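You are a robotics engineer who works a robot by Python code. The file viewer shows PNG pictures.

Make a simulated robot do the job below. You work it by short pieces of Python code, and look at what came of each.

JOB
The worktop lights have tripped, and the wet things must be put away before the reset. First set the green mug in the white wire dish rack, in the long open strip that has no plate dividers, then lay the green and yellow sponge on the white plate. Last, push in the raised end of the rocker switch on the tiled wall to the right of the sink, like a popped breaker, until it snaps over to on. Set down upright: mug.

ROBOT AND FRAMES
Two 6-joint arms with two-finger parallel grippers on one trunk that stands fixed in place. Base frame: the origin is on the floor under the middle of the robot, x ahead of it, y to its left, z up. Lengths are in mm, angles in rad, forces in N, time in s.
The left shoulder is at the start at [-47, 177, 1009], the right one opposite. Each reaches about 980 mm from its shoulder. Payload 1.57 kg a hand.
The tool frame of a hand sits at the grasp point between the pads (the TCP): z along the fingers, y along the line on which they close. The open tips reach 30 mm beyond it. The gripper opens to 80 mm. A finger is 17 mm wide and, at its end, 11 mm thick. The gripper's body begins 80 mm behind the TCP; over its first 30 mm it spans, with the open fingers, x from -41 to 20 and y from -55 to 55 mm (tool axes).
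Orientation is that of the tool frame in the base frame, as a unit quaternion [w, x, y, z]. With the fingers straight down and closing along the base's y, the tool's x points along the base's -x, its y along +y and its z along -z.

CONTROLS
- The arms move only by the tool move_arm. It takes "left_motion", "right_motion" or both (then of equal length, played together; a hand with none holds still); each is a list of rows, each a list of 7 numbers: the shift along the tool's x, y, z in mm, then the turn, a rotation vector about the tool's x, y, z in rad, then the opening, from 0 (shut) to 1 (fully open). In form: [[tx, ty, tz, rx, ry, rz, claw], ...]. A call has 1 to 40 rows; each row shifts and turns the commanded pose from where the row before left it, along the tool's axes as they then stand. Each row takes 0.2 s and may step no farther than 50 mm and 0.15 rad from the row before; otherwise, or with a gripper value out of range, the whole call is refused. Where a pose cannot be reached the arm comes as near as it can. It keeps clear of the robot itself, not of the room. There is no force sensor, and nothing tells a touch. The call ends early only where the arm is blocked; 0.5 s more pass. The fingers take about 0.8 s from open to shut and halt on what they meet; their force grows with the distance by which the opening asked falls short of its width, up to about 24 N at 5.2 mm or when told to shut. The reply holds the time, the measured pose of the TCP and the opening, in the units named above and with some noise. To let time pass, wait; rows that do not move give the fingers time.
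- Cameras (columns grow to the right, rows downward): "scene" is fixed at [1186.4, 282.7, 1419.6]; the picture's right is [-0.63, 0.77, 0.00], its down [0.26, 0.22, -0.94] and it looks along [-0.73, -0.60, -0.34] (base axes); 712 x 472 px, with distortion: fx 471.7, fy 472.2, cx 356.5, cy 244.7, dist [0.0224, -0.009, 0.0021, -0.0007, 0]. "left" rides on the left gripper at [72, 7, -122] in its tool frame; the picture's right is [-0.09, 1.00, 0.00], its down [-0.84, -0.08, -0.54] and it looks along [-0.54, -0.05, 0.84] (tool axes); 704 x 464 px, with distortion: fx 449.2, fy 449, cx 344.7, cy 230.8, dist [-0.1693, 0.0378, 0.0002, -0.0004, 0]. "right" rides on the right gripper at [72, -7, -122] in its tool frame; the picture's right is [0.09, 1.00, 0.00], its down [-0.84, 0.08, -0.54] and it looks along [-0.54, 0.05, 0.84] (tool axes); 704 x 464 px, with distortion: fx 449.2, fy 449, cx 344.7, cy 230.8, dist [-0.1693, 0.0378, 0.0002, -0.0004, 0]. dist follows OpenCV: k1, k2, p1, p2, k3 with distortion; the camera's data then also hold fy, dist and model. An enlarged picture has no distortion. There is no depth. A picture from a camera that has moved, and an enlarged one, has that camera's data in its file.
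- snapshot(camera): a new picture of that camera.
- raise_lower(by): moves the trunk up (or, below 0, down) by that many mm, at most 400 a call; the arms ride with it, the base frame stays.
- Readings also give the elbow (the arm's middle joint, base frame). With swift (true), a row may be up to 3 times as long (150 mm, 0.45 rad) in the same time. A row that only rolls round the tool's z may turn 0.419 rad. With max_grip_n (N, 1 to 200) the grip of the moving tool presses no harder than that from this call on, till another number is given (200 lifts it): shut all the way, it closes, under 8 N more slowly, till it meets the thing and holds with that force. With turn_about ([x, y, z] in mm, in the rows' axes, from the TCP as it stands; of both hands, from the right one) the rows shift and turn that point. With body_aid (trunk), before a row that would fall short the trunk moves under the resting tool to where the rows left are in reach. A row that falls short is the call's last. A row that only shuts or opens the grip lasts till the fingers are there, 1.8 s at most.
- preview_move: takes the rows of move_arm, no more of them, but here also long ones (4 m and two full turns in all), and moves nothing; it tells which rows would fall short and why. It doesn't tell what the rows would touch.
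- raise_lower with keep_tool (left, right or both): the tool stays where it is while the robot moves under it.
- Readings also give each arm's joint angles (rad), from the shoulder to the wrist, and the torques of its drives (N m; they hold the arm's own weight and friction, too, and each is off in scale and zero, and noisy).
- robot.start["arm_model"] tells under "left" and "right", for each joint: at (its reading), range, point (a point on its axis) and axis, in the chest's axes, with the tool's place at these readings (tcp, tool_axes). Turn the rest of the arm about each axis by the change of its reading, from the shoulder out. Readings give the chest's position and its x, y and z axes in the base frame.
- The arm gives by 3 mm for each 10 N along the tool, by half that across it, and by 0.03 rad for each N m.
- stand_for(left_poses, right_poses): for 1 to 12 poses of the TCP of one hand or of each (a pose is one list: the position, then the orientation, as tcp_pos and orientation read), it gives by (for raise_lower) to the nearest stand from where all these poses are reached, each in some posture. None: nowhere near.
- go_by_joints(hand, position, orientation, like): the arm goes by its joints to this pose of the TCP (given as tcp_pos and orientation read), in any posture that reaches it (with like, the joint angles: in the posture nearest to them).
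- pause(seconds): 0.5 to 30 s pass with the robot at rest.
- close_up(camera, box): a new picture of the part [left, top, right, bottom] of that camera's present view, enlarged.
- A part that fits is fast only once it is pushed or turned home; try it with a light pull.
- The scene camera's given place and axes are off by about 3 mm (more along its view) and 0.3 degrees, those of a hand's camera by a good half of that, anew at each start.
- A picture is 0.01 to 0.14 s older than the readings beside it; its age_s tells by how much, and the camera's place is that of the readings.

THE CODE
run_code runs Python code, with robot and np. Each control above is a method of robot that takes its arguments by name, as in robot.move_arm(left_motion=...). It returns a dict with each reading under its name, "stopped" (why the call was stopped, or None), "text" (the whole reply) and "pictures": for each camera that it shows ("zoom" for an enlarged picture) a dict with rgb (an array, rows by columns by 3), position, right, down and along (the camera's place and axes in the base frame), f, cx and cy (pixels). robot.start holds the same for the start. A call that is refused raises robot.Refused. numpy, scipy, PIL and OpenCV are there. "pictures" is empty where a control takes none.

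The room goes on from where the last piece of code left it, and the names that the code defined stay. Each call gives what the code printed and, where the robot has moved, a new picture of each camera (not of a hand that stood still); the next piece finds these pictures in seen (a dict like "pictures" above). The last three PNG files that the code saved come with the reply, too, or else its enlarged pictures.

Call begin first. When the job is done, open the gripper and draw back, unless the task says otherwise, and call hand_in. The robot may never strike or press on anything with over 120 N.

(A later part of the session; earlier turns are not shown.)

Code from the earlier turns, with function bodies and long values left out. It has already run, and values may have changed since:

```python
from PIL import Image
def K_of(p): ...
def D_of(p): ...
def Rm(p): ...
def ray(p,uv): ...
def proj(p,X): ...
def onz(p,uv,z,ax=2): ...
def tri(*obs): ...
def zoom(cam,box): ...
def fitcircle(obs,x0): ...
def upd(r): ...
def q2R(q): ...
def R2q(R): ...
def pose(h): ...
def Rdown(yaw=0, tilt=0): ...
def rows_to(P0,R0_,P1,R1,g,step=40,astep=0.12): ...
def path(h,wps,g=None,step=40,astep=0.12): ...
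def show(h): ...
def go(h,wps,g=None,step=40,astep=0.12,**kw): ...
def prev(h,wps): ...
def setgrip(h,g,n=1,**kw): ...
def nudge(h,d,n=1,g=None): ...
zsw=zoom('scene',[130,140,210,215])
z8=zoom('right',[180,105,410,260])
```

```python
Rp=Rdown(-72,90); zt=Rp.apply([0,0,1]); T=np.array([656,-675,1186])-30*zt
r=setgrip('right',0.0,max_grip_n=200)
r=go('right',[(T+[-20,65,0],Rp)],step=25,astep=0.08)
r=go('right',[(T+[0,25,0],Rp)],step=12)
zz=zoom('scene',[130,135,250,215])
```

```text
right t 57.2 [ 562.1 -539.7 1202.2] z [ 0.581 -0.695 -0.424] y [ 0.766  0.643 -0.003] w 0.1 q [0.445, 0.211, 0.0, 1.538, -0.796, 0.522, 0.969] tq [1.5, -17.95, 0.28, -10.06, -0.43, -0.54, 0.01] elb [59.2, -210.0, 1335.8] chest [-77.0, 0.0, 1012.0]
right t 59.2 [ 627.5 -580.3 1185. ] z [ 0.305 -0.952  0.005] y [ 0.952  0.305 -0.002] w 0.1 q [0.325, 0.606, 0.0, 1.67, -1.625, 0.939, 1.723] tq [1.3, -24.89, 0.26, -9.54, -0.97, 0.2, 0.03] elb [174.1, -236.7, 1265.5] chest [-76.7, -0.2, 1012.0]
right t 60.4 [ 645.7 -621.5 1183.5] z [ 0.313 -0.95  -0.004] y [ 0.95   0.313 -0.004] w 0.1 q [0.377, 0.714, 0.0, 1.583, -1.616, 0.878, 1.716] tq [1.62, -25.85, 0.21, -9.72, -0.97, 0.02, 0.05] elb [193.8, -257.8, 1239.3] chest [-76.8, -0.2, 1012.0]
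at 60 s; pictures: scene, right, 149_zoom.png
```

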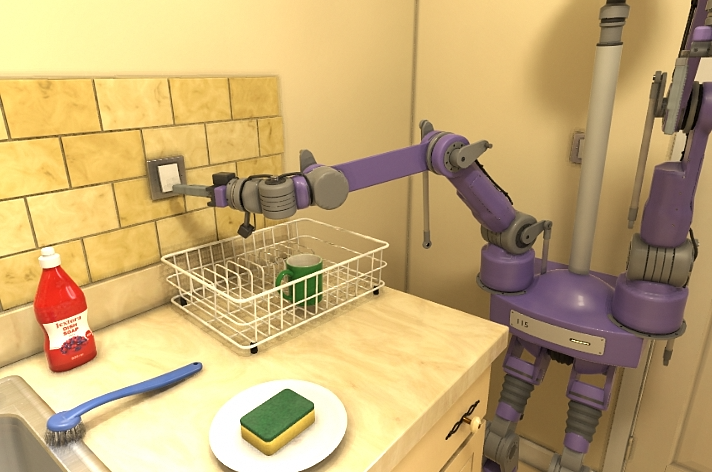

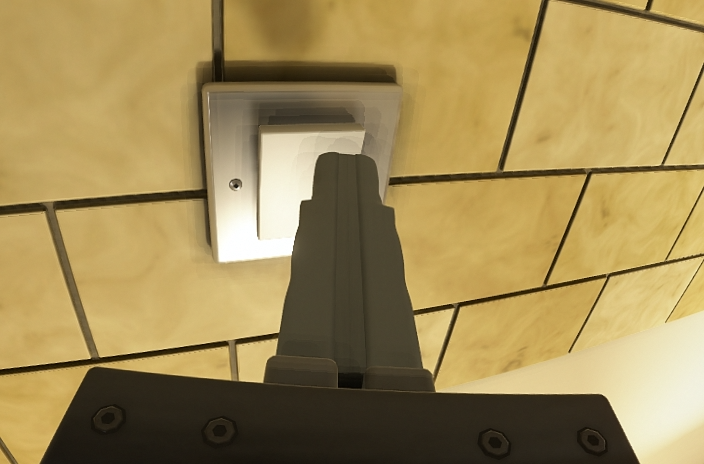

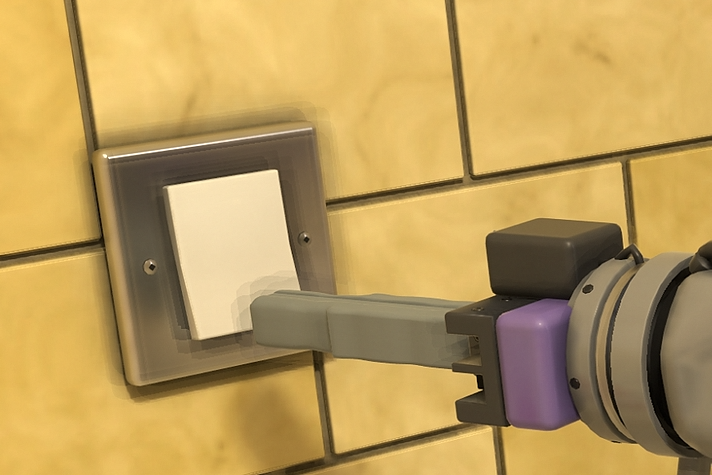

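```python
R9=seen['right']
print(tri((R9,(260.5,133)),(z8,(325,126)),(zsw,(429,307))),tri((R9,(364,130.5)),(z8,(475,145)),(zsw,(314,331))),tri((R9,(236,185)),(z8,(258,247)),(zsw,(428,224))))
r=go('right',[(T+[0,4,0],Rp)],step=6)
P,R=pose('right'); print('tip',P+30*R.apply([0,0,1]))
za_=zoom('scene',[135,145,215,205]); zb_=zoom('right',[170,70,450,270])
```

```text
(array([ 629.819, -676.099, 1176.943]), [2.8, 2.6, 1.6]) (array([ 673.62 , -676.267, 1176.904]), [3.1, 2.5, 1.5]) (array([ 620.694, -685.489, 1204.136]), [2.6, 2.1, 1.6])
right t 61.6 [ 646.4 -641.3 1187.7] z [ 0.309 -0.951 -0.002] y [0.951 0.309 0.003] w 0.1 q [0.405, 0.749, 0.0, 1.553, -1.62, 0.853, 1.726] tq [2.59, -25.92, 0.22, -10.01, -0.94, 0.14, 0.01] elb [200.7, -272.0, 1230.3] chest [-76.9, 0.2, 1012.0]
tip [ 655.676 -669.83  1187.625]
at 62 s; pictures: scene, right, 152_zoom.png, 153_zoom.png
```

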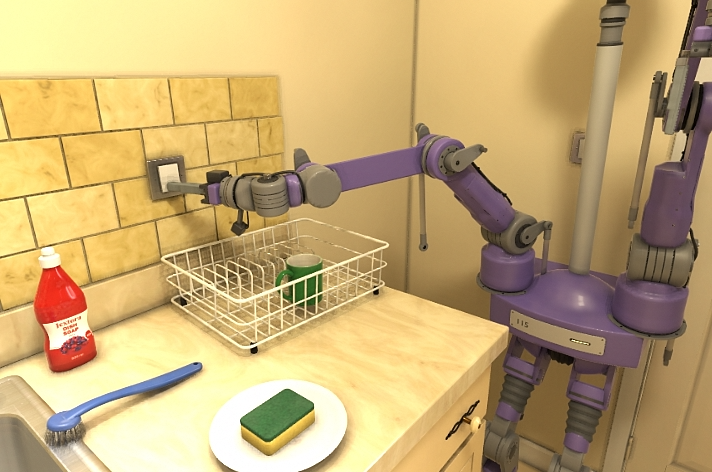

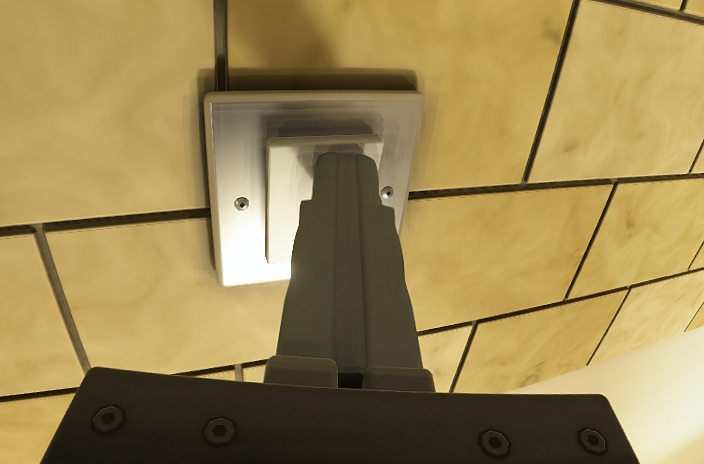

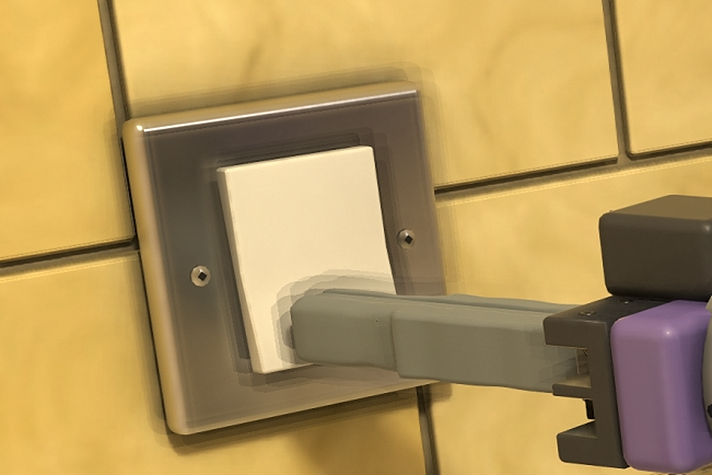

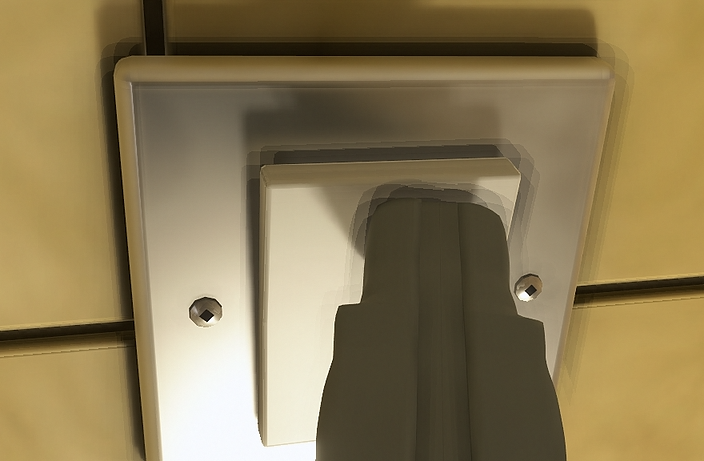

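```python
ims=[]
for i in range(4):
    nudge('right',[0,-2.5,-0.25])
    ims.append(zoom('scene',[135,145,215,205])['rgb'])
Image.fromarray(np.vstack([np.hstack([a[60:450,100:480] for a in ims[:2]]),np.hstack([a[60:450,100:480] for a in ims[2:]])])).save('press.png')
```

```text
right t 62.3 [ 646.5 -645.3 1187.9] z [ 0.307 -0.952 -0.004] y [0.952 0.307 0.004] w 0.1 q [0.408, 0.754, 0.0, 1.546, -1.62, 0.852, 1.726] tq [1.9, -26.09, 0.19, -9.72, -0.95, 0.06, 0.04] elb [199.8, -271.3, 1230.2] chest [-77.0, -0.1, 1012.0]
right t 62.7 [ 646.7 -646.8 1187.8] z [ 0.309 -0.951 -0.002] y [0.951 0.309 0.003] w 0.1 q [0.41, 0.756, 0.0, 1.545, -1.62, 0.846, 1.728] tq [4.11, -26.11, 0.2, -10.26, -0.96, 0.22, 0.02] elb [199.7, -268.7, 1230.3] chest [-77.0, 0.5, 1012.0]
right t 63.1 [ 647.2 -646.  1188.5] z [ 0.311 -0.95  -0.001] y [0.95  0.311 0.003] w 0.1 q [0.412, 0.761, 0.0, 1.545, -1.621, 0.846, 1.728] tq [5.63, -25.0, 0.25, -9.68, -0.95, 0.19, 0.07] elb [196.9, -272.2, 1225.3] chest [-77.9, 0.9, 1012.6]
right t 63.6 [ 647.2 -646.5 1188.5] z [ 0.311 -0.95   0.001] y [0.95  0.311 0.001] w 0.1 q [0.414, 0.763, 0.0, 1.545, -1.621, 0.845, 1.728] tq [7.43, -25.1, 0.08, -10.31, -0.87, 0.24, -0.02] elb [201.8, -273.7, 1225.8] chest [-78.0, 1.2, 1012.6]
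at 64 s; pictures: scene, right, press.png
```

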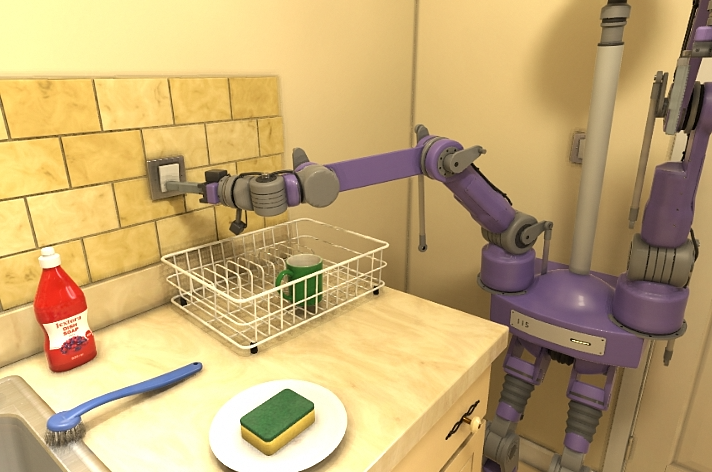

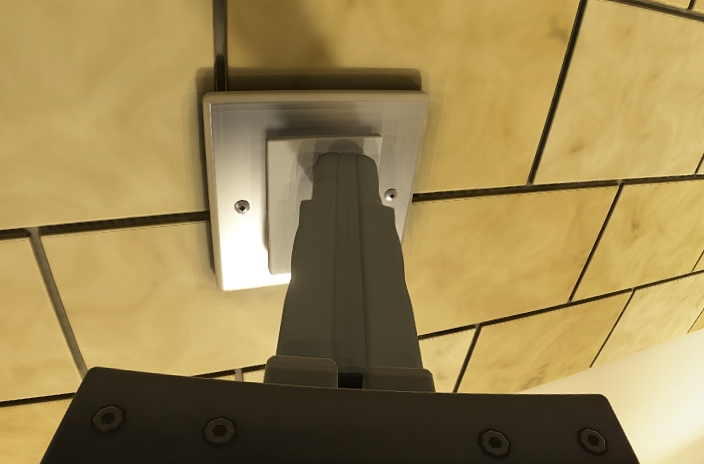

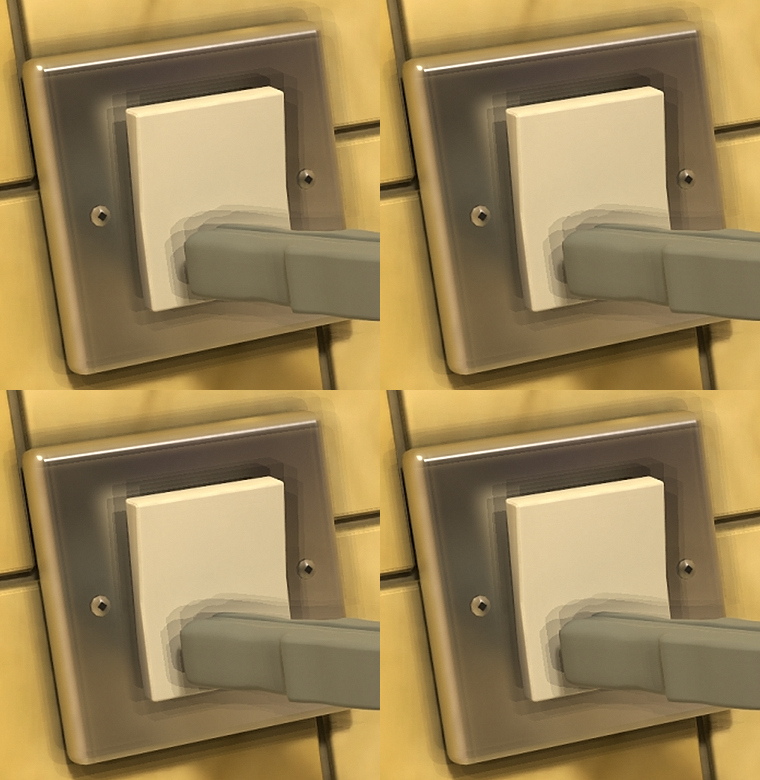

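```python
nudge('right',[-3,40,0],4)
r=go('right',[([600,-560,1200],Rdown(-62,80)),([562,-540,1202],Rdown(-50,65))],step=25,astep=0.1)
r=upd(robot.pause(seconds=2))
z10=zoom('right',[180,105,410,260]); zsw2=zoom('scene',[130,140,210,215])
```

```text
right t 65.0 [ 643.5 -613.6 1186.6] z [ 0.306 -0.952 -0.004] y [0.952 0.306 0.003] w 0.1 q [0.365, 0.696, 0.0, 1.593, -1.618, 0.895, 1.724] tq [1.88, -25.16, 0.14, -10.12, -0.82, 0.12, -0.01] elb [192.1, -253.8, 1243.8] chest [-77.1, -0.0, 1012.4]
right t 66.7 [ 560.6 -537.9 1201.4] z [ 0.582 -0.698 -0.417] y [ 0.767  0.642 -0.005] w 0.1 q [0.442, 0.206, 0.0, 1.546, -0.813, 0.518, 0.983] tq [1.4, -17.51, 0.17, -10.01, -0.44, -0.6, -0.02] elb [58.9, -207.0, 1333.7] chest [-77.3, 0.1, 1012.4]
at 69 s; pictures: scene, right, 167_zoom.png, 168_zoom.png
```

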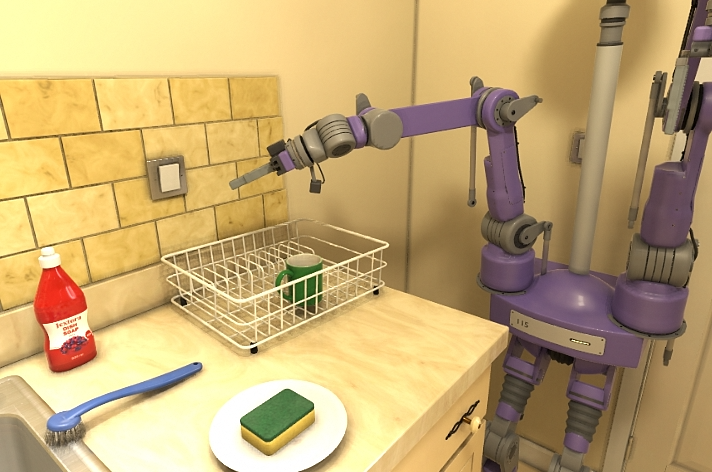

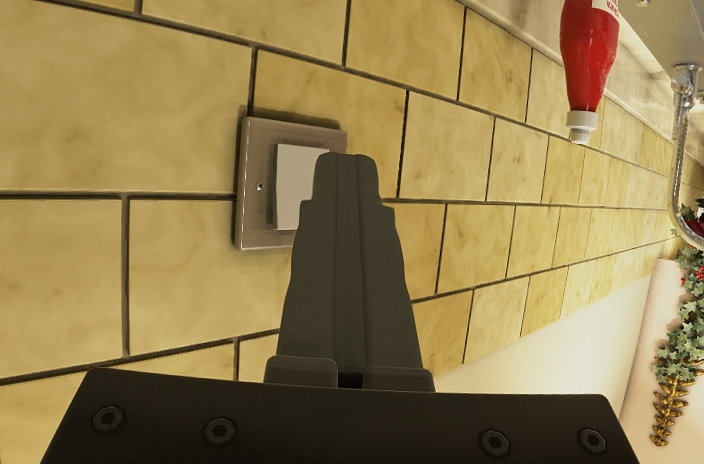

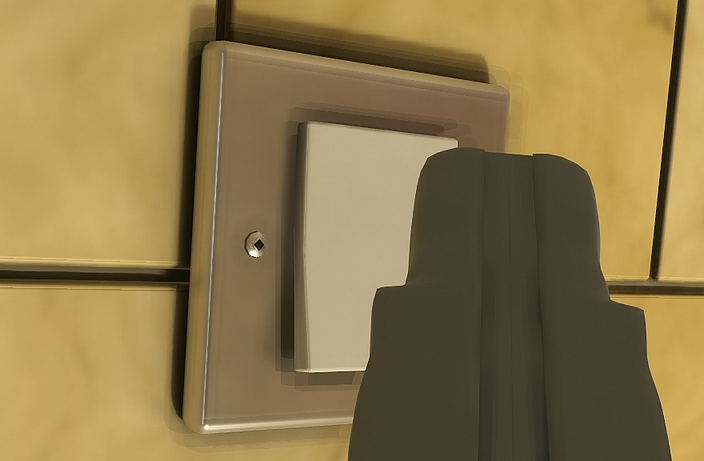

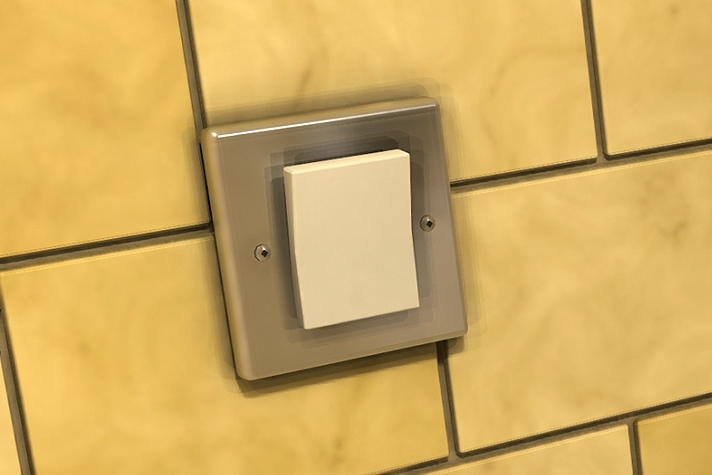

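```python
w=[([480,-400,1280],Rdown(-25,35)),([330,-330,1330],Rdown(0,0))]
prev('right',w)
r=go('right',w,g=1.0,step=35,astep=0.1)
r=upd(robot.pause(seconds=2)); show('left')
a=zoom('scene',[150,200,400,365]); b=zoom('scene',[130,140,210,215])
```

```text
every row is in reach
right t 72.3 [ 330.3 -333.1 1330.8] z [ 0.004  0.004 -1.   ] y [-0.008  1.     0.004] w 79.8 q [0.478, 0.126, 0.0, 0.681, 0.065, 1.456, -0.49] tq [1.16, -12.48, 0.2, -7.12, -0.02, 0.03, 0.07] elb [34.3, -196.4, 1343.1] chest [-77.2, 0.1, 1012.4]
left t 74.3 [ 300.3  231.3 1355.5] z [ 0.  0. -1.] y [0. 1. 0.] w 80.0 q [0.195, 0.007, 0.0, 0.59, 0.024, 1.445, -0.197] tq [0.46, -10.57, -0.06, -4.93, -0.01, 0.03, 0.03] elb [-0.2, 177.0, 1350.4] chest [-77.2, 0.1, 1012.4]
at 74 s; pictures: scene, right, 173_zoom.png, 174_zoom.png
```

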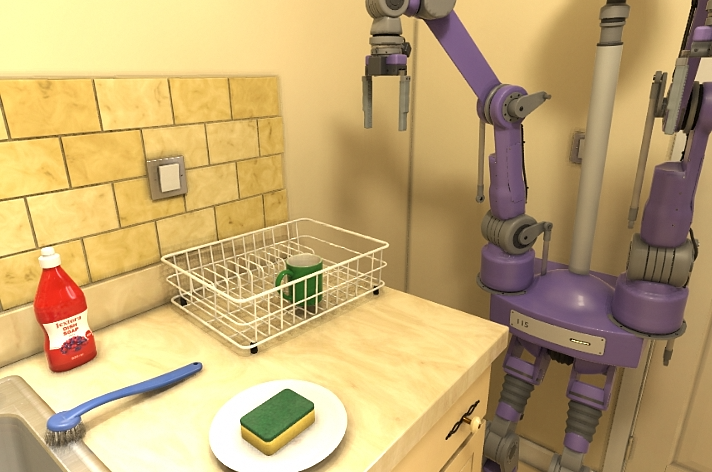

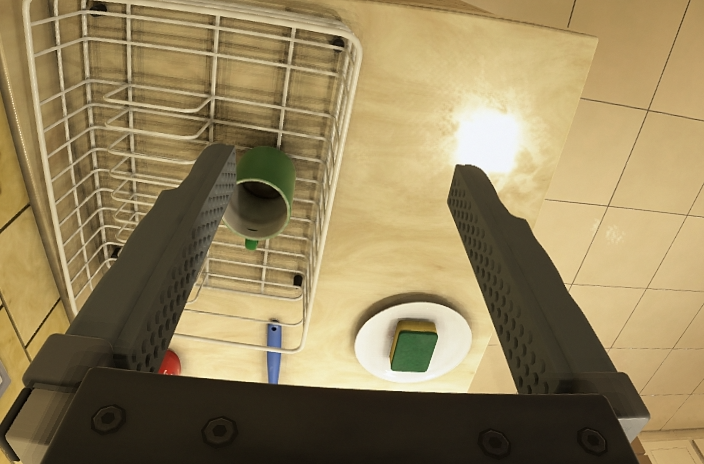

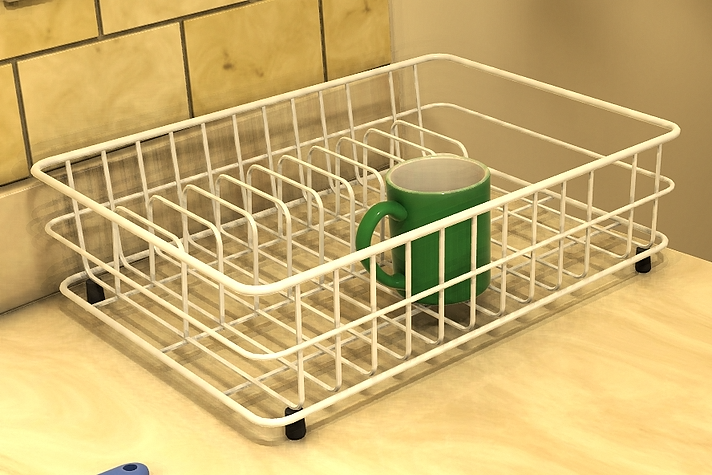

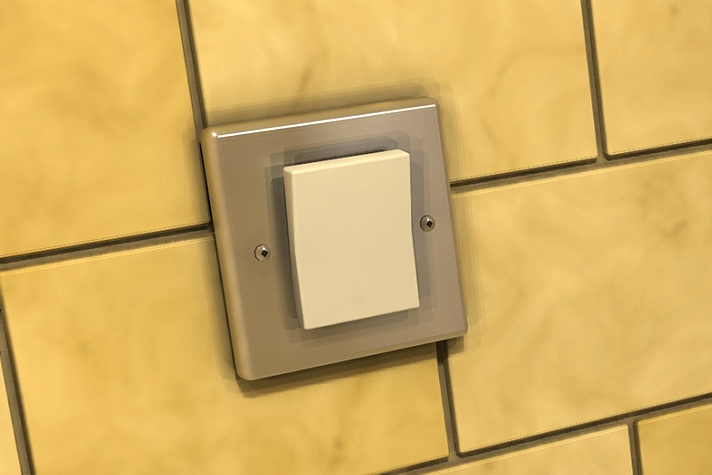

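Request:
hand_in()

```text
Handed in.
```

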